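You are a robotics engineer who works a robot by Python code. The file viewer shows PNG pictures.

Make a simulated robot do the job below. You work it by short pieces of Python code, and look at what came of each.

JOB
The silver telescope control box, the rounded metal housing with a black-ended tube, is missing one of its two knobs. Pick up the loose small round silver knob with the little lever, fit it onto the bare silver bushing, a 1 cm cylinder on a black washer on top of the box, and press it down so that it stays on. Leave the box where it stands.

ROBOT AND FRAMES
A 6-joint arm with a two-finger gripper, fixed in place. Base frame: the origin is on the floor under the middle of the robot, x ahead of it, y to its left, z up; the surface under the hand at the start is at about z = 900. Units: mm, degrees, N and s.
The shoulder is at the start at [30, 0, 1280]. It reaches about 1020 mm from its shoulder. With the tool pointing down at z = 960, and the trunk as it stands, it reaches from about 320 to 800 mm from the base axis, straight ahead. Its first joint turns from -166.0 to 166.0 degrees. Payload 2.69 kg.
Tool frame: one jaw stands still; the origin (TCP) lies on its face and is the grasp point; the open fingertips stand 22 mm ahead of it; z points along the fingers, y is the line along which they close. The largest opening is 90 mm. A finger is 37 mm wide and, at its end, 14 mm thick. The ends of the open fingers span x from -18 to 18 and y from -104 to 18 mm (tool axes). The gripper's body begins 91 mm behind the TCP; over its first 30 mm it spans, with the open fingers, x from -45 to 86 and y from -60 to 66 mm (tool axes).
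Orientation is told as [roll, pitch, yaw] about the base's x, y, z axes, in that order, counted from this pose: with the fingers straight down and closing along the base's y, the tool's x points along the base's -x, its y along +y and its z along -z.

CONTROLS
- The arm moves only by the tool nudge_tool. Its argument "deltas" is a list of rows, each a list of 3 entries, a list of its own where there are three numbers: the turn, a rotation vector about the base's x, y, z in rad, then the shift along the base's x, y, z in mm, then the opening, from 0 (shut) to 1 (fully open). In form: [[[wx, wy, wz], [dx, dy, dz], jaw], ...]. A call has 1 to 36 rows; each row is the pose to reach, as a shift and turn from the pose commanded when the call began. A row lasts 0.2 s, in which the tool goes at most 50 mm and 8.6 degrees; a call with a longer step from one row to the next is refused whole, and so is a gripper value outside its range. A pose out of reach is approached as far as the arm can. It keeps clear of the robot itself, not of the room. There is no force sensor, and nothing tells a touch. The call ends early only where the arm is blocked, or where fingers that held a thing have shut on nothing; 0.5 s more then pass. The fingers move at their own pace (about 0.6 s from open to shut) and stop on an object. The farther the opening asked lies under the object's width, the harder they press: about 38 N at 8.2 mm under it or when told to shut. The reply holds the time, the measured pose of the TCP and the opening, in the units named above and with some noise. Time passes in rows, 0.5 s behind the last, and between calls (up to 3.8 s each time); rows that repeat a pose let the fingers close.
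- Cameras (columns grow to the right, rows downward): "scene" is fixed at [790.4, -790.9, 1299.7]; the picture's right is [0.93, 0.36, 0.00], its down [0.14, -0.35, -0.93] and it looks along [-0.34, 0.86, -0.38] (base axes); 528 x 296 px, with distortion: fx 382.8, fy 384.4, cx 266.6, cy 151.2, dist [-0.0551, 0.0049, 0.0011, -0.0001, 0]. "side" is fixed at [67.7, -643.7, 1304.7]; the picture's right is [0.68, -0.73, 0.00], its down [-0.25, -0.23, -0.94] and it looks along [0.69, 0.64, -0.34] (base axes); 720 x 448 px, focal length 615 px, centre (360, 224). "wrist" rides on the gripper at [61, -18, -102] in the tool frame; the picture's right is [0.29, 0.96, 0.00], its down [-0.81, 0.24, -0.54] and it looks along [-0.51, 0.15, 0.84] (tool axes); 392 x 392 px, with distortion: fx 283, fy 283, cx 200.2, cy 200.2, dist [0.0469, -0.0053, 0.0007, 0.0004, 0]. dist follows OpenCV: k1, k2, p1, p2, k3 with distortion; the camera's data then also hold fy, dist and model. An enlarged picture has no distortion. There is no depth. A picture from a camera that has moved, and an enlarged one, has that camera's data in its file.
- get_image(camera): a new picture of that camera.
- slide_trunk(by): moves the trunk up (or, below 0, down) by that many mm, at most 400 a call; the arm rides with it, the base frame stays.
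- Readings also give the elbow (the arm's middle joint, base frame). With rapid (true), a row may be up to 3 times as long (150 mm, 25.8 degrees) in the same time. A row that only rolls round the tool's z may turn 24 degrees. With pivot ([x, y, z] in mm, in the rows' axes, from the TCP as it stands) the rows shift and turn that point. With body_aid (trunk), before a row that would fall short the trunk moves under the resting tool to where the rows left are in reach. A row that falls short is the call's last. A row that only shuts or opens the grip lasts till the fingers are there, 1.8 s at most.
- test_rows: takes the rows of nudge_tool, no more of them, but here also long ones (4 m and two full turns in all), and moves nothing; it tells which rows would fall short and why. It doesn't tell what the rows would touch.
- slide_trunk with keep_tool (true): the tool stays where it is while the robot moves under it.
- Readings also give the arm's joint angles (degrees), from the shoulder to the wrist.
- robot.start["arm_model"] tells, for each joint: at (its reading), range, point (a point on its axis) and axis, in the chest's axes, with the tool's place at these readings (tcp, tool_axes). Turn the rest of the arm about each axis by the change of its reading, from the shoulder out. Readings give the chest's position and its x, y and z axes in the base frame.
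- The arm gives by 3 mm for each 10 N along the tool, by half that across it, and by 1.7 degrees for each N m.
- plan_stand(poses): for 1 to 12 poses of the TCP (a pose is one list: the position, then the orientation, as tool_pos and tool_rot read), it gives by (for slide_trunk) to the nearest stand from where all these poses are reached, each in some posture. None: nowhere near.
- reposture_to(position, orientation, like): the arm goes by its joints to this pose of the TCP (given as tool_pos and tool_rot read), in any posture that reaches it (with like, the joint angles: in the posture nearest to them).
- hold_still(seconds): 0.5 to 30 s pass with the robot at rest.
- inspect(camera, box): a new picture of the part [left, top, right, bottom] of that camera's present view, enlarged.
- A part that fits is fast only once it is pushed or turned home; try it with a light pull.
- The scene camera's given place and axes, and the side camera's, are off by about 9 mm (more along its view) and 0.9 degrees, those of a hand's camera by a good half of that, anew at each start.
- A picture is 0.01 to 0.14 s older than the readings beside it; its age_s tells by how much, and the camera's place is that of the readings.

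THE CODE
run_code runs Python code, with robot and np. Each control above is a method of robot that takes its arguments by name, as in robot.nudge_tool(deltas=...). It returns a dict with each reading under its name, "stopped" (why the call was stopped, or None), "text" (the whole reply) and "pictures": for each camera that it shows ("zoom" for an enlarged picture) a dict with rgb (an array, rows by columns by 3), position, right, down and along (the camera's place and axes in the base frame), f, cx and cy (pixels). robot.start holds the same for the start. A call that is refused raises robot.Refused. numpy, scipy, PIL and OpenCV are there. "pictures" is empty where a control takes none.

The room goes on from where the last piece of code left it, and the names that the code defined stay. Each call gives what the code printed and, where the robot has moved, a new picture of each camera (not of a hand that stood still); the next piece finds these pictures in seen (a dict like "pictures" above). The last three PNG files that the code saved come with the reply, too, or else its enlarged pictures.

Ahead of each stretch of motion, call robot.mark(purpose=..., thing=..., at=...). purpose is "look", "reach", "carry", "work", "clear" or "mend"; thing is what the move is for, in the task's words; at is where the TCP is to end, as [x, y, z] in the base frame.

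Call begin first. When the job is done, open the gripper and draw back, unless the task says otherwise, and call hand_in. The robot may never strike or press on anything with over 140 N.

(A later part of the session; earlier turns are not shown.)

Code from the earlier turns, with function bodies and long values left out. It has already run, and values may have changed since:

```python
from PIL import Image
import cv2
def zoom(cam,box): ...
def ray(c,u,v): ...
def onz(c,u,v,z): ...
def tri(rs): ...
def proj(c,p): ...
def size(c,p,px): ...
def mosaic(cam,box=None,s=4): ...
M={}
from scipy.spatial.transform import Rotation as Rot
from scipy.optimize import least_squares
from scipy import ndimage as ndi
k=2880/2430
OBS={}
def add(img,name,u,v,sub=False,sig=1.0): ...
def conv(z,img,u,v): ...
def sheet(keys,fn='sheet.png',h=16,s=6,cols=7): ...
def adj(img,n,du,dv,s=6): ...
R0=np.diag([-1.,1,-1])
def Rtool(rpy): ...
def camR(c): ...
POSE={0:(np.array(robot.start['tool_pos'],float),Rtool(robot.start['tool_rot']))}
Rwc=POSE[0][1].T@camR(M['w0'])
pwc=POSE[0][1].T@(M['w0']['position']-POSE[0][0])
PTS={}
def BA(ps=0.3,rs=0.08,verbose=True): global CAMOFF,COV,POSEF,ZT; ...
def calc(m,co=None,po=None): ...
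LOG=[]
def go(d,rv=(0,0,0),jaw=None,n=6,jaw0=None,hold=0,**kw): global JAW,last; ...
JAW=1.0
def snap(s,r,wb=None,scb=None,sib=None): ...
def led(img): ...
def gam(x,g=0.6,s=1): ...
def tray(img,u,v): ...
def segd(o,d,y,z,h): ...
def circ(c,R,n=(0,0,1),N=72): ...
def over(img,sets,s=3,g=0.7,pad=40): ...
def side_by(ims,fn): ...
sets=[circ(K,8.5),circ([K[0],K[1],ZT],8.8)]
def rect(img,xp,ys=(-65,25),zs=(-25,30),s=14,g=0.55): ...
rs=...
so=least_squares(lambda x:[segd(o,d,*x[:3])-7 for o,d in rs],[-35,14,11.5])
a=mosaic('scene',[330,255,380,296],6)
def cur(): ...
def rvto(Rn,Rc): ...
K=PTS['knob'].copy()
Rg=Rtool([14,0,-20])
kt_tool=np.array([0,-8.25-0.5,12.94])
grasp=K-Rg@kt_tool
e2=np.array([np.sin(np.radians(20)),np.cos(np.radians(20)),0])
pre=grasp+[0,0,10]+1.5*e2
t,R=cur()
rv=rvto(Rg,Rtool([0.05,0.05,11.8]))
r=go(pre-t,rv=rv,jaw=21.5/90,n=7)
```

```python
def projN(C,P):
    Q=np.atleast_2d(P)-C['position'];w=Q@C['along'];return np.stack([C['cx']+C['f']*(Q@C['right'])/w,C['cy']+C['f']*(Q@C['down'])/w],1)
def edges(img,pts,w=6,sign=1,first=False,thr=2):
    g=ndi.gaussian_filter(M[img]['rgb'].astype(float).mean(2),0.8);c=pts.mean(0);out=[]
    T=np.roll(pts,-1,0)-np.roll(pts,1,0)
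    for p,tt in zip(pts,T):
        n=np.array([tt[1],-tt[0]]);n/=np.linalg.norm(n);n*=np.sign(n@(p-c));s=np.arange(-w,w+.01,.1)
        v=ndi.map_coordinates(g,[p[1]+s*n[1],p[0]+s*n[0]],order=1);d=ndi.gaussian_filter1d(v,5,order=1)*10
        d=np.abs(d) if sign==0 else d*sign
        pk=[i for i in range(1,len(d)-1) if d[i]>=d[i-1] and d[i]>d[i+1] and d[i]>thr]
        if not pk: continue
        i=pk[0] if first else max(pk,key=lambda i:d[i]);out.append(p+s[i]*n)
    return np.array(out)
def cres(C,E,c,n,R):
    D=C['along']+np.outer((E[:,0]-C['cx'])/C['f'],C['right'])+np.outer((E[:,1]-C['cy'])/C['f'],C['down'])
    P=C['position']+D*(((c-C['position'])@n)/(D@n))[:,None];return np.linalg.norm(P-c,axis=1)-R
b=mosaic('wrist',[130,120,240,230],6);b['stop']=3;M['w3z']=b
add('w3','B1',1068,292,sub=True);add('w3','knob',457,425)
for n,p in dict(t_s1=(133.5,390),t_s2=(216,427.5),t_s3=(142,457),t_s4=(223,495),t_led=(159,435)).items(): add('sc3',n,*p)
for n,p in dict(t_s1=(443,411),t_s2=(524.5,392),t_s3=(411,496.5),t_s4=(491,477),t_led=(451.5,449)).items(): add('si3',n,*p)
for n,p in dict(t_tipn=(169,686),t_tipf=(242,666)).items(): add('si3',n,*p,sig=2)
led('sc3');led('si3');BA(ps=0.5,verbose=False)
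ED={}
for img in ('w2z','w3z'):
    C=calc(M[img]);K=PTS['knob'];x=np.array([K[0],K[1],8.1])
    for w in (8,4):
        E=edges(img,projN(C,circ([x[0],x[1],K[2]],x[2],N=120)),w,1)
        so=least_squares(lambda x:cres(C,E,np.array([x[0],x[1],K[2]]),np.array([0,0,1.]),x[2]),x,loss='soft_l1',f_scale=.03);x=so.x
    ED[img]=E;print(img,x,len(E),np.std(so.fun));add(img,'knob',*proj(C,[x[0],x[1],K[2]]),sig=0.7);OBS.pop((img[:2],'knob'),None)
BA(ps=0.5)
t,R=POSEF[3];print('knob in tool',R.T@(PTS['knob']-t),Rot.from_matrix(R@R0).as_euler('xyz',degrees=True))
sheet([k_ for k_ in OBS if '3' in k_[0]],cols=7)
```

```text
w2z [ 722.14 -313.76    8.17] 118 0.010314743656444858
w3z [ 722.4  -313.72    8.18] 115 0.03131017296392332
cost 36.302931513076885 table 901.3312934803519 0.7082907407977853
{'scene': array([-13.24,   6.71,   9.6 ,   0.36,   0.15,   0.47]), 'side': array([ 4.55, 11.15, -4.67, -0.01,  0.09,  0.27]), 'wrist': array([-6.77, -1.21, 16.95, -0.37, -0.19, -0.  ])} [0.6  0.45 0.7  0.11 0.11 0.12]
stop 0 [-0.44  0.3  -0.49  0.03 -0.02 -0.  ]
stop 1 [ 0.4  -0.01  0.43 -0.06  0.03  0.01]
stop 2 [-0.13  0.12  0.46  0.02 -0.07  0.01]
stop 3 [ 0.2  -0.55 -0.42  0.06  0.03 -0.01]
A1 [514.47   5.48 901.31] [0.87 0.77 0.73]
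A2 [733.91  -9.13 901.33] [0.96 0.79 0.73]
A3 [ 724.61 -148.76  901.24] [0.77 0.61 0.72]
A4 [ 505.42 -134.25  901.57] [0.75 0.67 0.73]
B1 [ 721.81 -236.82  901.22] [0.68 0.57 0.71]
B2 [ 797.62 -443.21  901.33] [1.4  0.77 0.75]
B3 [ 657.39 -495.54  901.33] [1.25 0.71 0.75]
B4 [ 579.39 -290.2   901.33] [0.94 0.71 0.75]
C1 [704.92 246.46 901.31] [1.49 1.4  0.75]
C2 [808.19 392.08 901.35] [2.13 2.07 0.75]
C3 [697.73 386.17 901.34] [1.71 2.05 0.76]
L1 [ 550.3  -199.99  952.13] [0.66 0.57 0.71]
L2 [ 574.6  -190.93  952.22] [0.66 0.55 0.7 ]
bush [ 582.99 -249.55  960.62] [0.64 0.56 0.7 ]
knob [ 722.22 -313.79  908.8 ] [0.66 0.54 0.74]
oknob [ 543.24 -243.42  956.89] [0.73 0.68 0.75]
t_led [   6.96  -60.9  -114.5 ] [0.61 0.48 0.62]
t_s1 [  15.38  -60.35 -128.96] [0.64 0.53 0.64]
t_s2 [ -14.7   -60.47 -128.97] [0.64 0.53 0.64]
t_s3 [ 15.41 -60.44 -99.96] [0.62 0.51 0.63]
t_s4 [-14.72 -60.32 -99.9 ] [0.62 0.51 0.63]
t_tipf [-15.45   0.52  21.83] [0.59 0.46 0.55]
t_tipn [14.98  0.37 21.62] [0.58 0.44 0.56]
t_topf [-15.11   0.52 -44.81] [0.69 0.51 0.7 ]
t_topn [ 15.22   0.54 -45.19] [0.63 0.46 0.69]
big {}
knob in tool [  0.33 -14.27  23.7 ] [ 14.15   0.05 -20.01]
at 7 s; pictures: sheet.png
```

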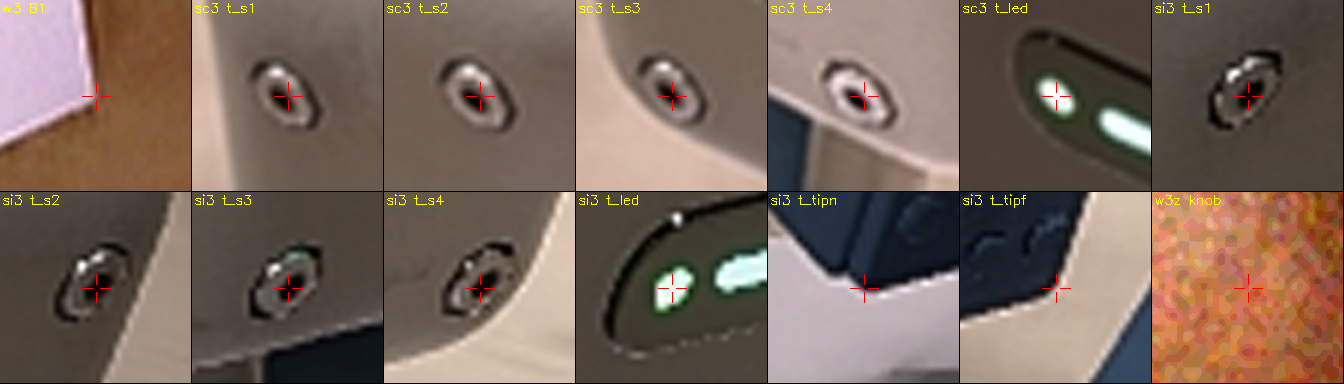

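```python
RK=8.11
def knobfit(img,c0,n0,free_n=False,sign=1,R=None,ws=(10,5,3),mask=None):
    # circle pose in the tool frame from a wrist mosaic
    R=R or RK;m=M[img];d=CAMOFF['wrist'];A=Rot.from_rotvec(np.radians(d[3:])).as_matrix()@Rwc
    C=dict(position=pwc+d[:3],right=A[:,0],down=A[:,1],along=A[:,2],f=m['f'],cx=m['cx'],cy=m['cy'])
    n0=np.array(n0,float);x=np.r_[c0,0,0]
    nn=lambda x:Rot.from_rotvec(np.radians([x[3],x[4],0])).apply(n0) if free_n else n0
    for w in ws:
        E=edges(img,projN(C,circ(x[:3],R,nn(x),N=180)),w,sign)
        if mask: E=E[mask(E)]
        so=least_squares(lambda x:np.r_[cres(C,E,x[:3],nn(x),R),x[3:]*1e-4],x,loss='cauchy',f_scale=.03 if w<6 else .2);x=so.x
    print(img,'c',x[:3],'dn',x[3:],len(E),'mad',np.median(np.abs(so.fun)));ED[img]=E
    return x[:3],nn(x)
t,R=POSEF[3];up=R.T@[0,0,1.]
c,_=knobfit('w3z',R.T@(PTS['knob']-t),up);knobfit('w3z',c,up,True)
t2,R2=POSEF[2];print(R2.T@(PTS['knob']-t2));knobfit('w2z',R2.T@(PTS['knob']-t2),R2.T@[0,0,1.],True)
KT=np.array([0,-8.7,12.7])
d=R@(R.T@(PTS['knob']-t)-KT)+0.4*e2+[0,0,2.0];print(d)
r=go(d,n=4)
def wz(s,box=(135,130,245,240)):
    POSE[s]=cur();m=mosaic('wrist',list(box),6);m['stop']=s;M['w%dz'%s]=m;Image.fromarray(gam(m['rgb'],.7,1.5)).save('w.png')
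def sz(s,box,sc=3):
    m=mosaic('side',list(box),6);m['stop']=s;M['si%dz'%s]=m;Image.fromarray(gam(m['rgb'],.7,sc)).save('s.png')
def cz(s,box,sc=3):
    m=mosaic('scene',list(box),6);m['stop']=s;M['sc%dz'%s]=m;Image.fromarray(gam(m['rgb'],.7,sc)).save('c.png')
wz(4);sz(4,[500,305,570,355])
c4,_=knobfit('w4z',c-R.T@d,up,ws=(30,15,8,4,3));print('to go',R@(c4-KT),(R@(c4-KT))@e2)
```

```text
w3z c [  0.63 -14.29  23.06] dn [0. 0.] 169 mad 0.0075865073903518265
w3z c [  0.66 -14.3   22.99] dn [0.18 0.02] 168 mad 0.005866407494476533
[  1.17 -10.49  42.95]
w2z c [  1.49 -10.55  42.23] dn [0.08 0.02] 177 mad 0.007322805659583764
[ -1.11  -2.06 -10.03]
t: 7.9
tool_pos: [722.6, -308.0, 925.1]
tool_rot: [14.1, 0.1, -20.0]
opening: 21.7
joint angles: [28.3, 82.9, 0.0, 33.4, 15.2, 66.5, -14.8]
elbow: [390.0, -191.1, 1287.5]
joints allow a turn about the tool's z of: [180.0, -150.0]
trunk travel left (down, up): [-348.0, 192.0]
chest position: [6.0, -2.7, 1277.7]
chest axes: [[1.0, 0.0, -0.0041], [0.0, 1.0, 0.002], [0.0041, -0.002, 1.0]]
w4z c [ 0.03 -9.44 13.53] dn [0. 0.] 173 mad 0.00912622123463791
to go [-0.2  -0.47 -0.99] -0.5126803566806284
at 8 s; pictures: scene, wrist, side, w.png, s.png
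```

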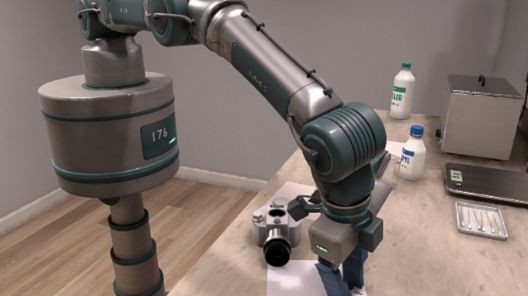

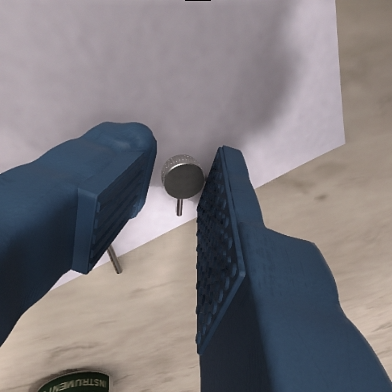

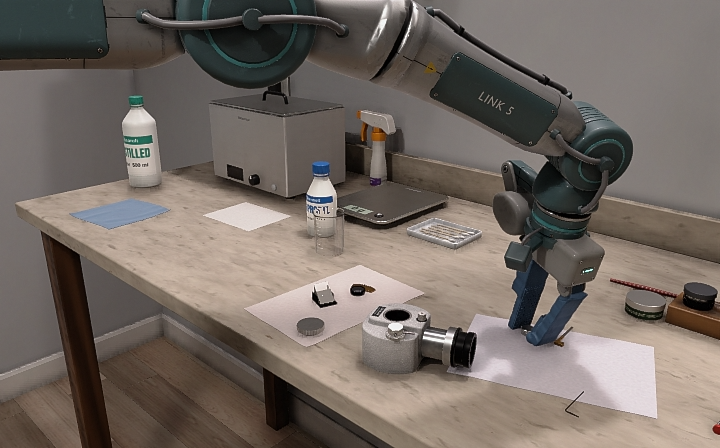

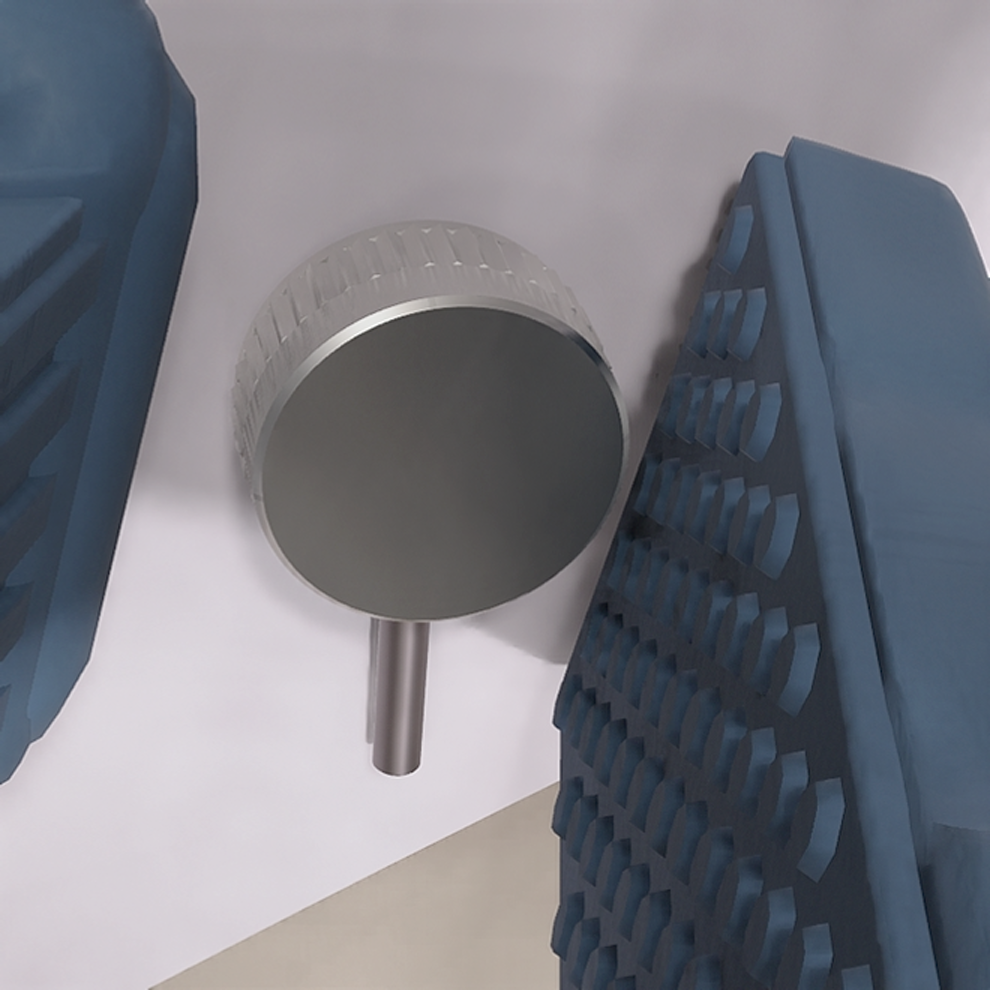

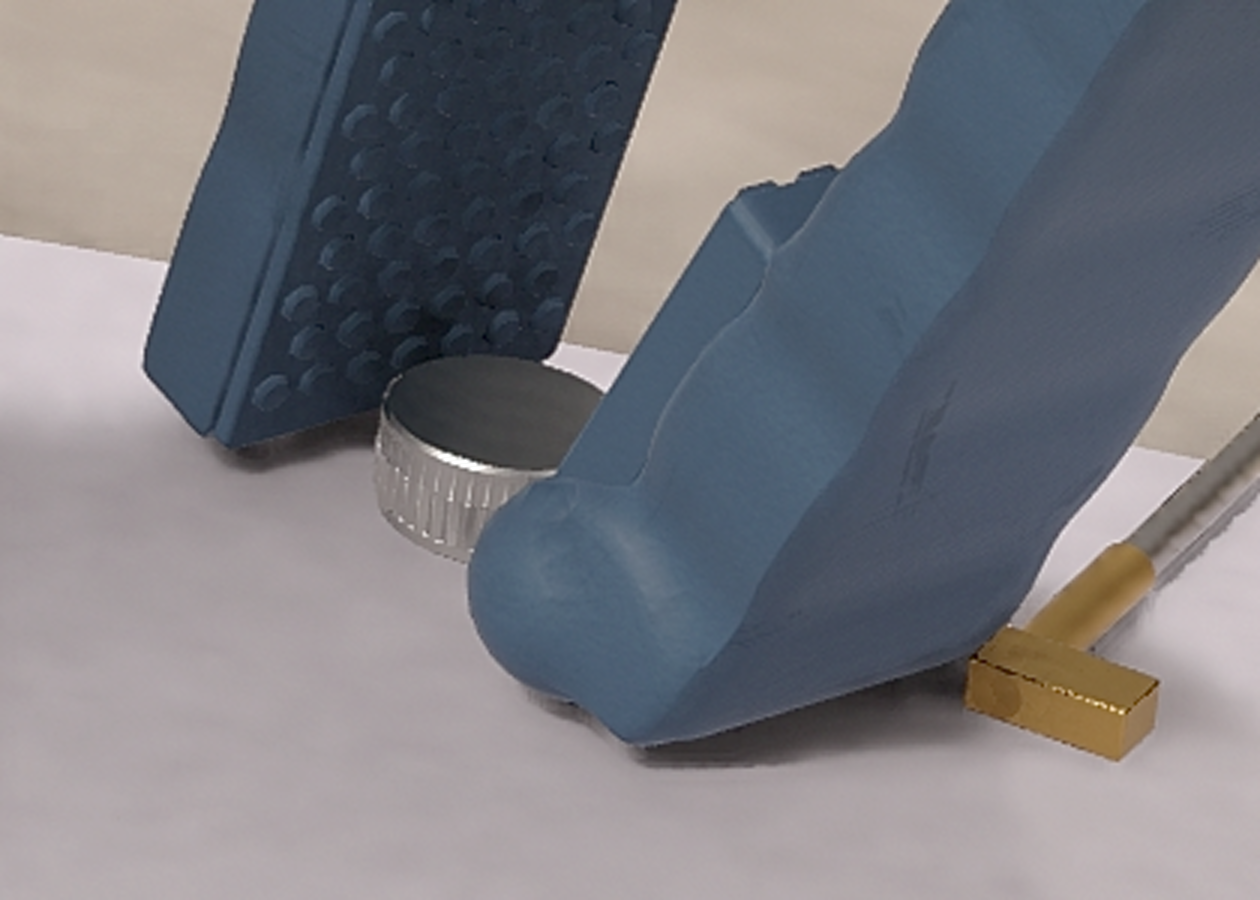

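```python
RK=8.16
def rows(L,**kw):
    global last,JAW
    R_=[[[float(a) for a in np.radians(rv)],[float(a) for a in d],float(j/90)] for rv,d,j in L]
    last=robot.nudge_tool(deltas=R_,**kw);JAW=R_[-1][2];LOG.append((L[-1][1],L[-1][0],last));print(last['text']);return last
Z=(0,0,0);d=-0.4*e2+[0,0,-1.4]
r=rows([(Z,d*0.6,18.3),(Z,d,18.3),(Z,d,15.2),(Z,d,12.1),(Z,d,12.1)])
wz(5);sz(5,[500,305,570,355])
c5,n5=knobfit('w5z',KT+[0,.4,0],up,True,ws=(20,12,8,4,3))
```

```text
t: 9.2
tool_pos: [724.5, -308.6, 923.4]
tool_rot: [13.8, 0.2, -20.1]
opening: 11.7
joint angles: [28.3, 83.2, 0.0, 32.9, 14.9, 66.6, -14.5]
elbow: [388.0, -194.4, 1290.9]
joints allow a turn about the tool's z of: [180.0, -150.0]
trunk travel left (down, up): [-348.0, 192.0]
chest position: [5.9, -2.5, 1277.8]
chest axes: [[1.0, 0.0, -0.0041], [0.0, 1.0, 0.0019], [0.0041, -0.0019, 1.0]]
w5z c [ 0.97 -9.09 11.98] dn [-4.65  2.06] 108 mad 0.032383639329637504
at 9 s; pictures: scene, wrist, side, w.png, s.png
```

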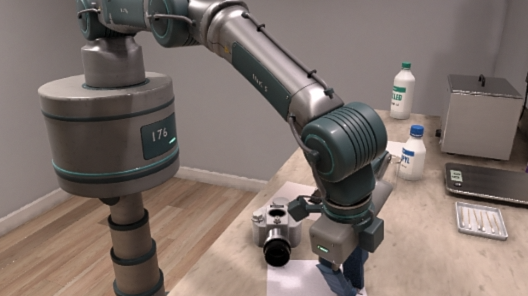

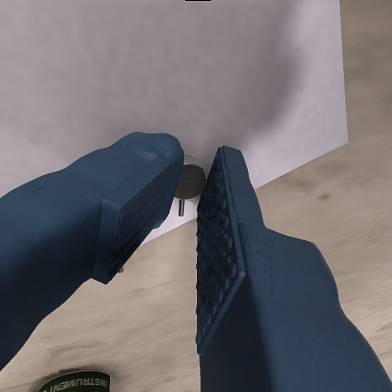

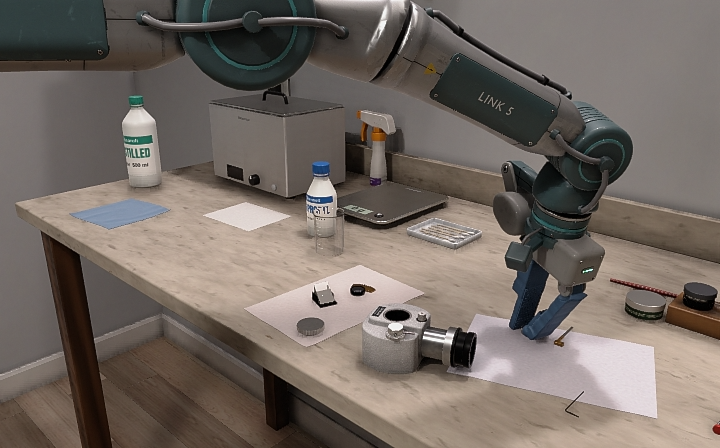

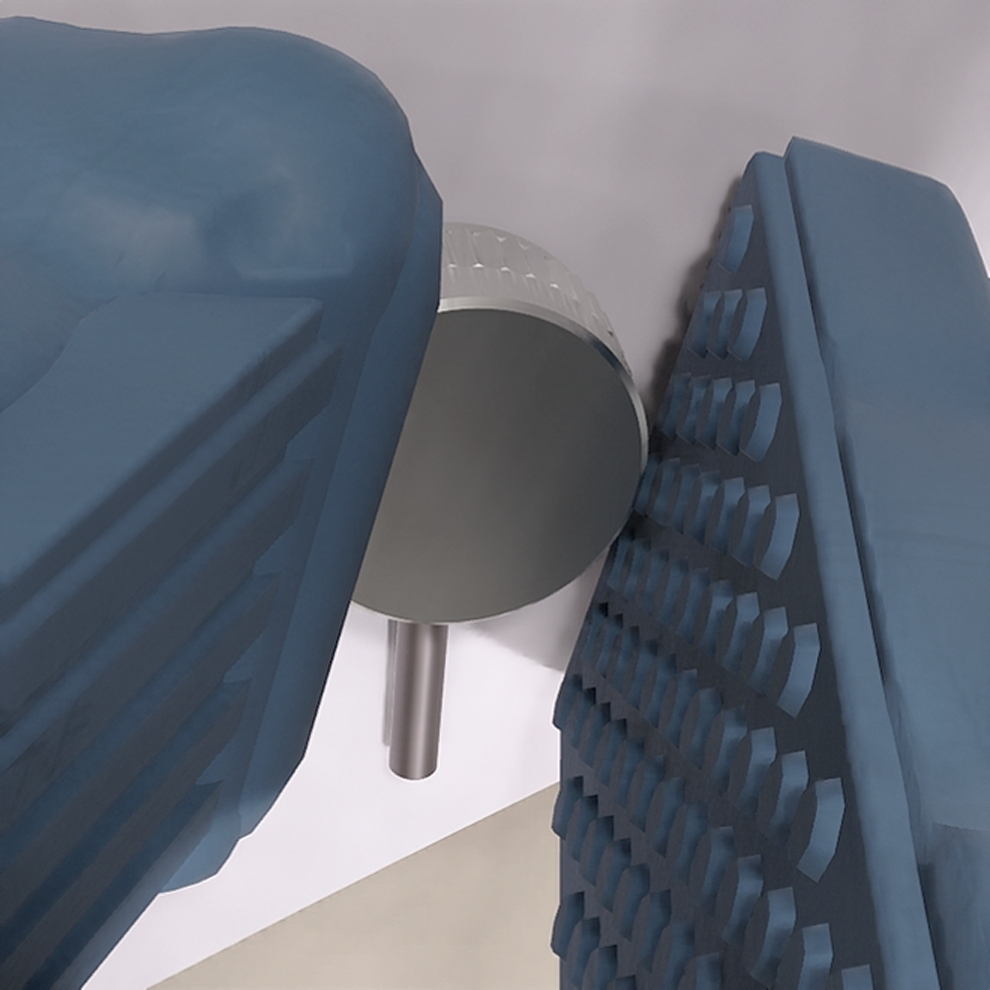

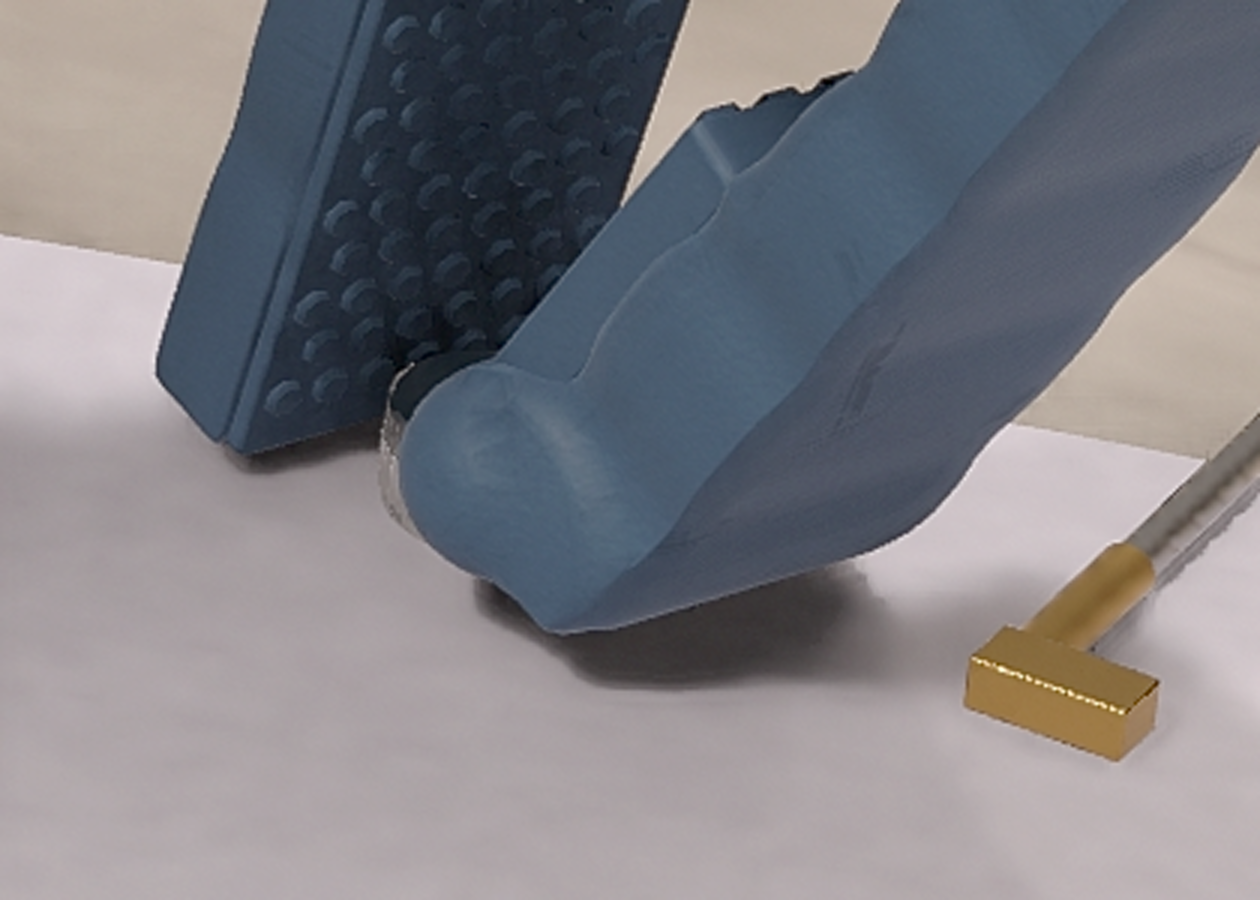

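```python
def mk(E):
    u,v=E[:,0]*1.5,E[:,1]*1.5
    return (u>440-(v-310)*0.31+12)&~((u>600)&(v>440)&(v<560))
knobfit('w4z',c4,up,True)
c5,n5=knobfit('w5z',[0.3,-8.7,13.3],up,True,ws=(8,4,3,3),mask=mk)
knobfit('w5z',[0.3,-8.7,13.3],up,False,ws=(8,4,3,3),mask=mk)
def wcam(img):
    m=M[img];d=CAMOFF['wrist'];A=Rot.from_rotvec(np.radians(d[3:])).as_matrix()@Rwc
    return dict(position=pwc+d[:3],right=A[:,0],down=A[:,1],along=A[:,2],f=m['f'],cx=m['cx'],cy=m['cy'])
for s,pts,wp,tip in ((4,[(468,585),(478,545),(500,505),(478,635),(505,672),(540,694)],[(196,100),(198,200),(143,430),(88,660),(42,738)],(230,449)),(5,[(399,475),(410,420),(440,382),(480,363),(410,525),(440,560),(470,575)],[(442,203),(440,300),(372,530),(305,755),(252,832)],(244,456))):
    t,R=POSE[s];Cs=calc(M['si%dz'%s]);o,d=ray(Cs,(tip[0]-1)/3,(tip[1]-1)/3);p=t+R@PTS['t_tipn'];e=o+d*((p-o)@d)-p;print('tip err',e);t=t+e;POSEF[s]=(t,R)
    rs=[tray('si%dz'%s,(u-1)/3,(v-1)/3) for u,v in pts]+[ray(wcam('w%dz'%s),u/1.5,v/1.5) for u,v in wp]
    so=least_squares(lambda x:[segd(o,d,*x[:3])-7 for o,d in rs],[-25,9,11.5]);print(s,'cap',so.x,so.fun,'h',(t+R@[0,so.x[0],so.x[1]])[2]-ZT,'tip h',(t+R@PTS['t_tipn'])[2]-ZT)
cz(5,[325,262,385,296],4)
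```

```text
w4z c [-0.36 -9.36 14.25] dn [-0.02 -0.25] 173 mad 0.007425312209898394
w5z c [-0.16 -8.65 14.08] dn [-2.51 -0.01] 78 mad 0.014712972398588597
w5z c [ 0.01 -8.68 13.7 ] dn [0. 0.] 79 mad 0.029799947373382096
tip err [ 0.73 -1.06  0.28]
4 cap [-29.53   9.71  12.26] [-0.08 -0.06  0.51 -0.02  0.09  0.2  -0.29  0.12  0.07  0.02 -0.21] h 7.431694400427773 tip h 3.195441161383428
tip err [ 0.73 -0.56  0.71]
5 cap [-19.43   6.94  12.47] [-0.21 -0.05  0.33  0.58  0.12  0.28  0.28 -0.4   0.1   0.1   0.08 -0.38] h 11.402175434878586 tip h 1.9261910100187833
at 9 s; pictures: c.png
```

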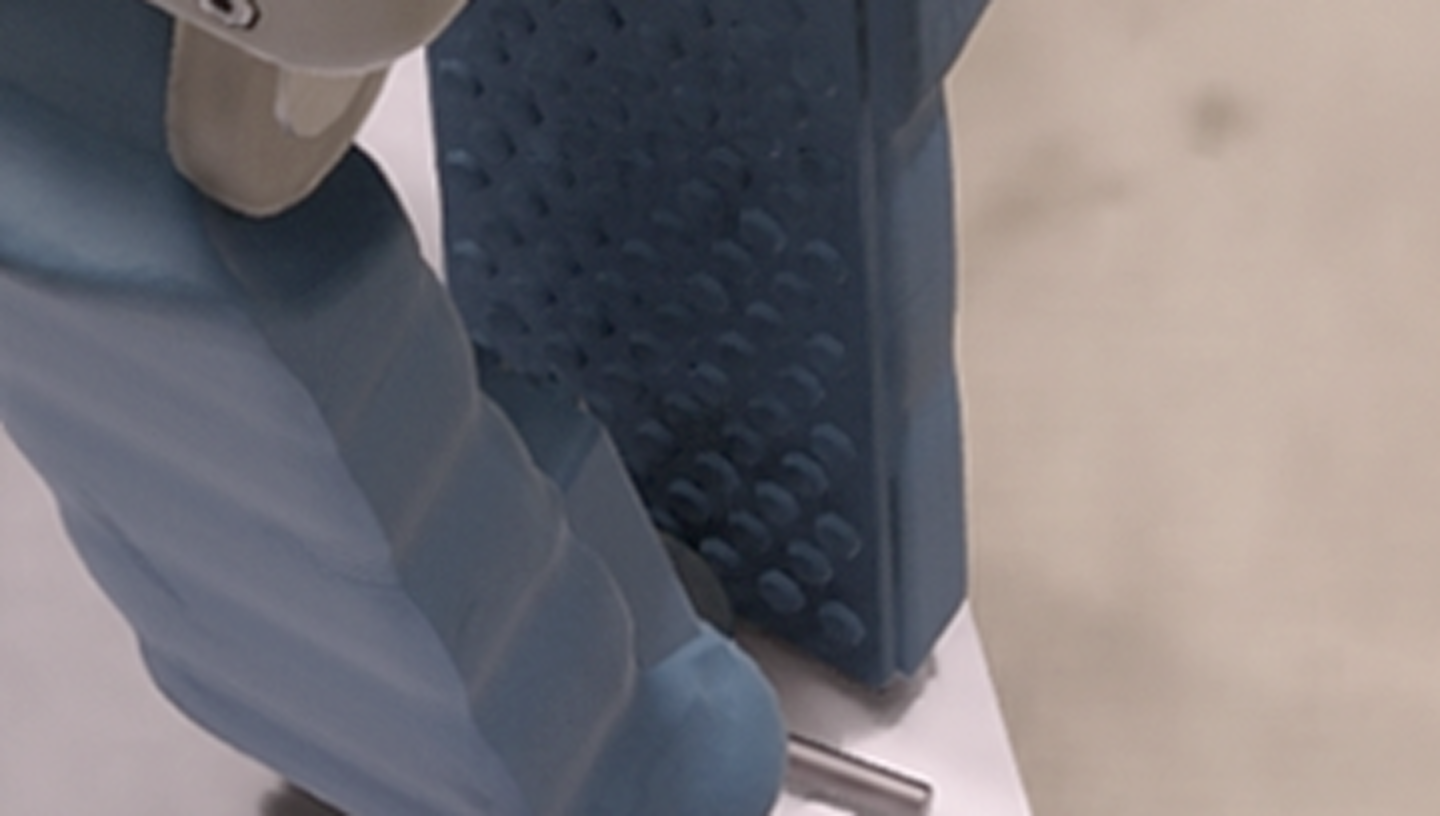

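```python
e1=np.array([np.cos(np.radians(20)),-np.sin(np.radians(20)),0]);ez=np.array([0,0,1.])
t,R=cur();pv=[float(a) for a in R@[0,0,22]]
robot.mark(purpose='mend',thing='loose small round silver knob with the little lever',at=[723.5,-309,922.5])
rv=2.5*e1
r=rows([(rv*0.3,0.5*e2+0.8*ez,20.2),(rv,1.0*e2+1.0*ez,20.2),(rv,1.0*e2+0.3*ez,20.2),(rv,1.0*e2-1.3*ez,17.1),(rv,1.0*e2-1.3*ez,17.1)],pivot=pv)
wz(6);sz(6,[500,305,570,355])
t,R=cur();up=R.T@ez
c6,n6=knobfit('w6z',[0,-9.3,13],up,True,ws=(20,12,8,4,3))
```

```text
t: 10.4
tool_pos: [724.0, -308.0, 923.0]
tool_rot: [16.3, -0.2, -20.0]
opening: 16.9
joint angles: [29.0, 83.5, 0.0, 32.9, 17.6, 66.8, -16.5]
elbow: [388.2, -196.8, 1286.5]
joints allow a turn about the tool's z of: [180.0, -150.0]
trunk travel left (down, up): [-348.0, 192.0]
chest position: [5.8, -2.5, 1277.7]
chest axes: [[1.0, 0.0001, -0.004], [0.0, 1.0, 0.0019], [0.004, -0.0019, 1.0]]
Traceback (most recent call last):
  File "code20", line 8, in <module>
    c6,n6=knobfit('w6z',[0,-9.3,13],up,True,ws=(20,12,8,4,3))
          ~~~~~~~^^^^^^^^^^^^^^^^^^^^^^^^^^^^^^^^^^^^^^^^^^^^
  File "code17", line 11, in knobfit
    so=least_squares(lambda x:np.r_[cres(C,E,x[:3],nn(x),R),x[3:]*1e-4],x,loss='cauchy',f_scale=.03 if w<6 else .2);x=so.x
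  File "code17", line 11, in <lambda>
    so=least_squares(lambda x:np.r_[cres(C,E,x[:3],nn(x),R),x[3:]*1e-4],x,loss='cauchy',f_scale=.03 if w<6 else .2);x=so.x
                                    ~~~~^^^^^^^^^^^^^^^^^^^
  File "code16", line 15, in cres
    D=C['along']+np.outer((E[:,0]-C['cx'])/C['f'],C['right'])+np.outer((E[:,1]-C['cy'])/C['f'],C['down'])
                           ~^^^^^
IndexError: too many indices for array: array is 1-dimensional, but 2 were indexed
at 10 s; pictures: scene, wrist, side, w.png, s.png
```

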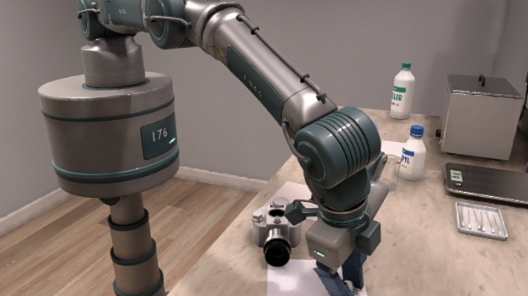

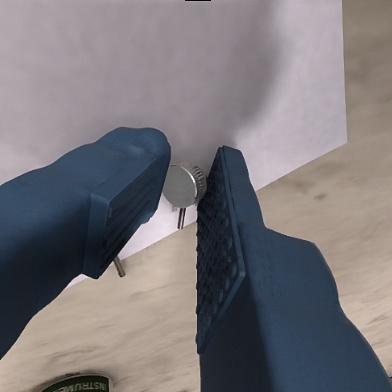

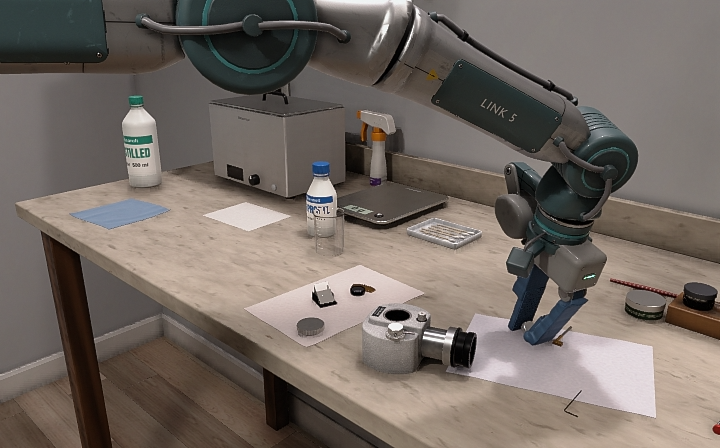

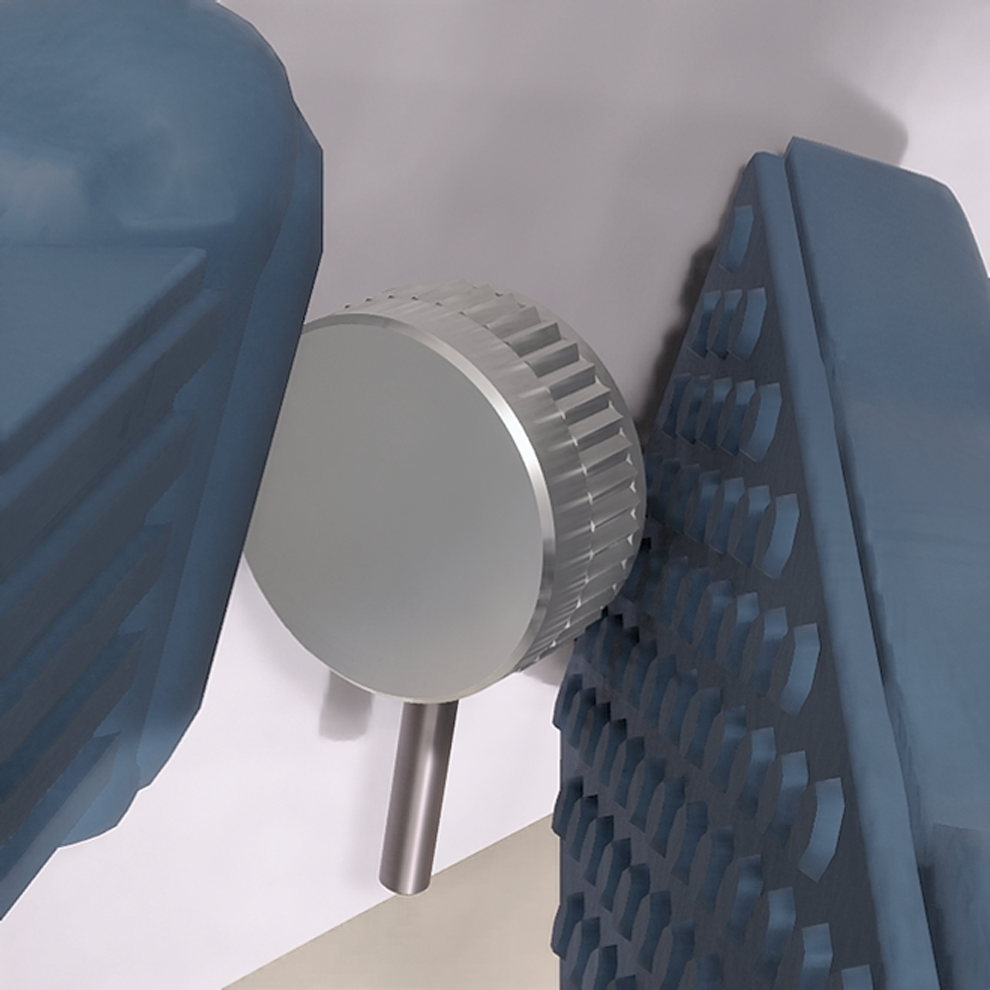

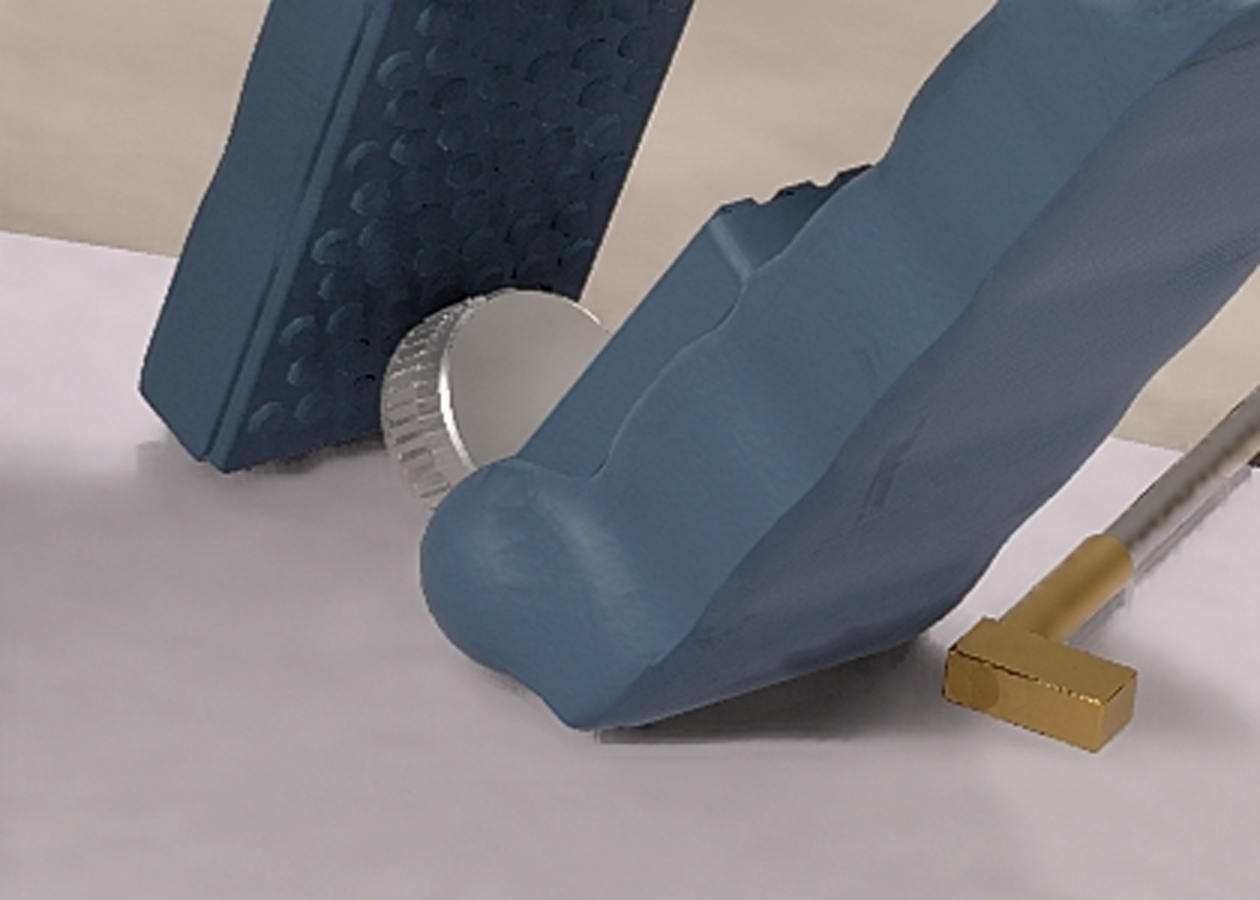

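```python
def fitpts(img,pts,s,c0,n0):
    C=wcam(img);E=np.array(pts,float)/s;n0=np.array(n0,float)
    nn=lambda x:Rot.from_rotvec(np.radians([x[3],x[4],0])).apply(n0)
    so=least_squares(lambda x:cres(C,E,x[:3],nn(x),RK),np.r_[c0,0,0]);print('man',so.x,so.fun);return so.x[:3],nn(so.x)
c6,n6=fitpts('w6z',[(305,335),(360,323),(440,355),(510,440),(541,550),(522,640),(470,690),(420,700),(340,677),(280,622),(245,555)],1.5,[0,-11,9],[0,-.4,-.92])
def mk(E):
    u,v=E[:,0]*1.5,E[:,1]*1.5
    return (u>303-(v-330)*0.28+10)
c6,n6=knobfit('w6z',c6,n6/np.linalg.norm(n6),True,sign=0,ws=(3,2),mask=mk);print(n6,np.degrees(np.arctan2(n6[1],-n6[2])))
import matplotlib;matplotlib.use('Agg');import matplotlib.pyplot as plt
def capc(op):
    y=-(op+7.7);a=np.arcsin((y+48.3)/94.7);return np.array([y,-83+94.7*np.cos(a)-0.1]),a
def draw(ax,c,n,op,phi):
    p=np.radians(phi);W=lambda q:np.array(q)@np.array([[np.cos(p),np.sin(p)],[np.sin(p),-np.cos(p)]])
    ax.plot(*W([[-.3,-10],[-.3,21.8],[10,21.8],[10,-10]]).T,'b');C,a=capc(op);t=np.linspace(0,6.3,60)
    ax.plot(*W(C+7*np.stack([np.cos(t),np.sin(t)],1)).T,'b');a2=a-np.radians(7.5);ax.plot(*W([-48.3+96.3*np.sin(a2),-83+96.3*np.cos(a2)]),'bo')
    n=np.array(n[1:])/np.linalg.norm(n[1:]);u=np.array([-n[1],n[0]]);c=np.array(c[1:])
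    Q=W([c+8.5*u,c-8.5*u,c-8.5*u-7.5*n,c+8.5*u-7.5*n,c+8.5*u]);ax.plot(*Q.T,'r');ax.set_aspect(1);ax.grid();print(Q[:4],W(C),W([-.3,21.8]))
f,ax=plt.subplots(1,3,figsize=(18,6));draw(ax[0],[-.36,-9.36,14.25],[0,.244,-.97],21.7,14.1);draw(ax[1],c5,n5,11.7,13.9);draw(ax[2],c6,n6,16.9,16.4);plt.tight_layout();plt.savefig('a.png');plt.close()
t,R=POSE[6];POSEF[6]=POSE[6]
sets=[circ(t+R@c6,RK,R@n6),circ(t+R@(c6-7.5*n6),8.2,R@n6)]
side_by([over('w6z',sets,2,pad=20),over('si6z',sets,5,pad=10)],'b.png')
```

```text
man [  0.48 -12.15   7.29 -11.72   0.41] [-0.06  0.07  0.02 -0.08  0.01  0.06  0.   -0.07  0.01  0.05 -0.02]
w6z c [  0.39 -12.14   7.59] dn [ 0.78 -0.15] 124 mad 0.008321914525056151
[-0.   -0.57 -0.82] -34.44353299303707
Traceback (most recent call last):
  File "code21", line 10, in <module>
    import matplotlib;matplotlib.use('Agg');import matplotlib.pyplot as plt
    ^^^^^^^^^^^^^^^^^
ModuleNotFoundError: No module named 'matplotlib'
at 10 s; pictures: none, as the robot has not moved
```

```python
def capc(op):
    y=-(op+7.7);a=np.arcsin((y+48.3)/94.7);return np.array([y,-83+94.7*np.cos(a)-0.1]),a
def draw(c,n,op,phi):
    p=np.radians(phi);W=lambda q:(np.array(q)-[-.3,21.8])@np.array([[np.cos(p),np.sin(p)],[np.sin(p),-np.cos(p)]])
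    im=np.full((360,520,3),255,np.uint8);X=lambda Q:(np.atleast_2d(Q)*[10,-10]+[420,300]).round().astype(np.int32)
    for h in range(-5,30,5): cv2.polylines(im,[X([[-50,h],[20,h]])],0,(220,220,220))
    cv2.polylines(im,[X(W([[-.3,-10],[-.3,21.8],[10,21.8],[10,-10]]))],0,(0,0,255),1,16);C,a=capc(op);t=np.linspace(0,6.3,60)
    cv2.polylines(im,[X(W(C+7*np.stack([np.cos(t),np.sin(t)],1)))],0,(0,0,255),1,16);a2=a-np.radians(7.5);cv2.circle(im,tuple(map(int,X(W([-48.3+96.3*np.sin(a2),-83+96.3*np.cos(a2)]))[0])),3,(0,0,255))
    n=np.array(n[1:])/np.linalg.norm(n[1:]);u=np.array([-n[1],n[0]]);c=np.array(c[1:])
    Q=W([c+8.5*u,c-8.5*u,c-8.5*u-7.5*n,c+8.5*u-7.5*n]);cv2.polylines(im,[X(Q)],1,(255,0,0),1,16);print(Q.tolist().__len__(),Q.round(1).tolist(),W(C));return im
side_by([draw([-.36,-9.36,14.25],[0,.244,-.97],21.7,14.1),draw(c5,n5,11.7,13.9),draw(c6,n6,16.9,16.4)],'a.png')
t,R=POSE[6];POSEF[6]=POSE[6]
sets=[circ(t+R@c6,RK,R@n6),circ(t+R@(c6-7.5*n6),8.2,R@n6)]
side_by([over('w6z',sets,2,pad=20),over('si6z',sets,5,pad=10)],'b.png')
```

```text
4 [[-2.1, 5.1], [-19.1, 5.1], [-19.1, -2.4], [-2.1, -2.4]] [-31.17   4.65]
4 [[-1.5, 5.8], [-18.5, 5.2], [-18.2, -2.3], [-1.2, -1.7]] [-22.08   9.7 ]
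4 [[-10.0, 16.9], [-20.7, 3.7], [-14.9, -1.0], [-4.2, 12.1]] [-27.04   5.82]
at 10 s; pictures: a.png, b.png
```

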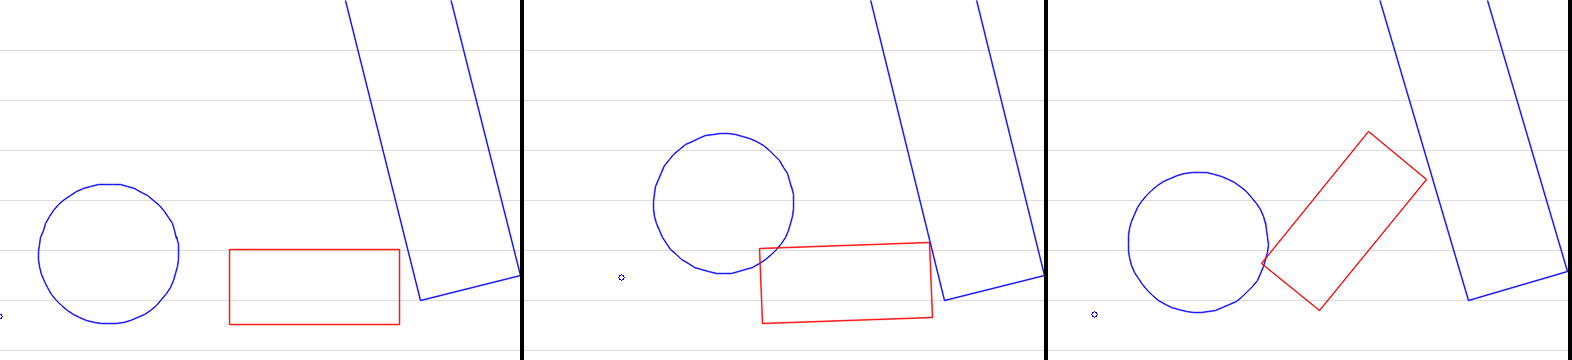

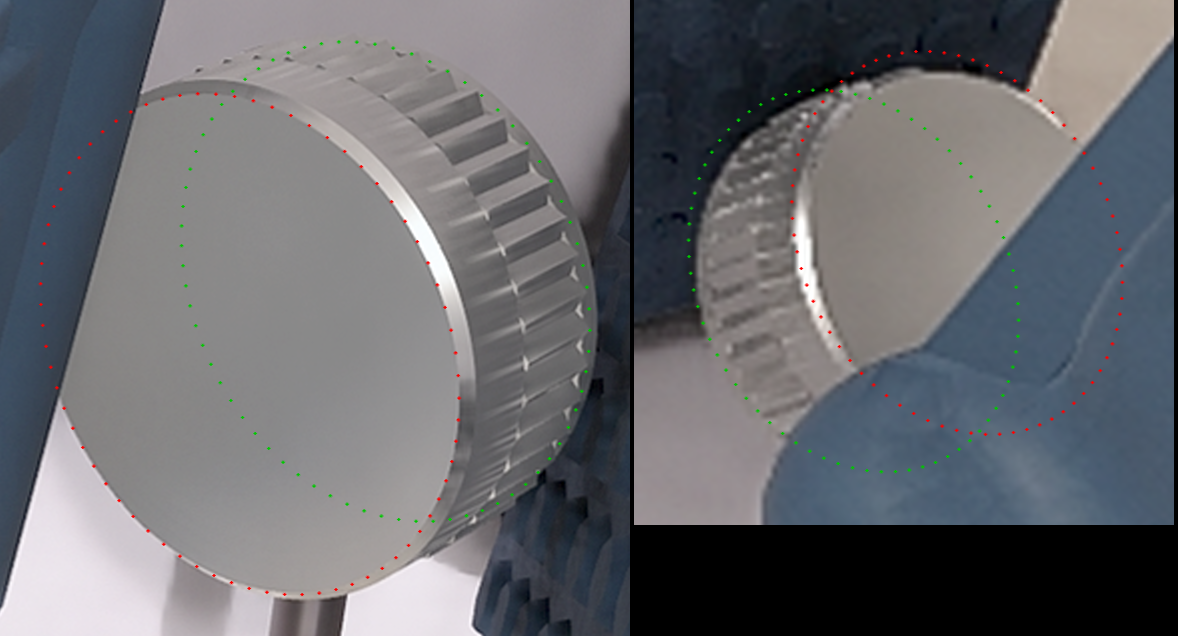

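```python
r=rows([(Z,0.2*e2+1.4*ez,17.1),(Z,1.2*e2+1.5*ez,17.1),(Z,2.3*e2+1.5*ez,17.1)])
wz(7);sz(7,[500,305,570,355])
```

```text
t: 11.6
tool_pos: [724.7, -305.9, 924.2]
tool_rot: [16.3, -0.2, -20.0]
opening: 16.9
joint angles: [28.8, 83.2, 0.0, 33.3, 17.6, 66.6, -16.3]
elbow: [387.4, -195.4, 1287.6]
joints allow a turn about the tool's z of: [180.0, -150.0]
trunk travel left (down, up): [-348.0, 192.0]
chest position: [5.9, -2.6, 1277.7]
chest axes: [[1.0, 0.0, -0.0041], [0.0, 1.0, 0.0019], [0.0041, -0.0019, 1.0]]
at 12 s; pictures: scene, wrist, side, w.png, s.png
```

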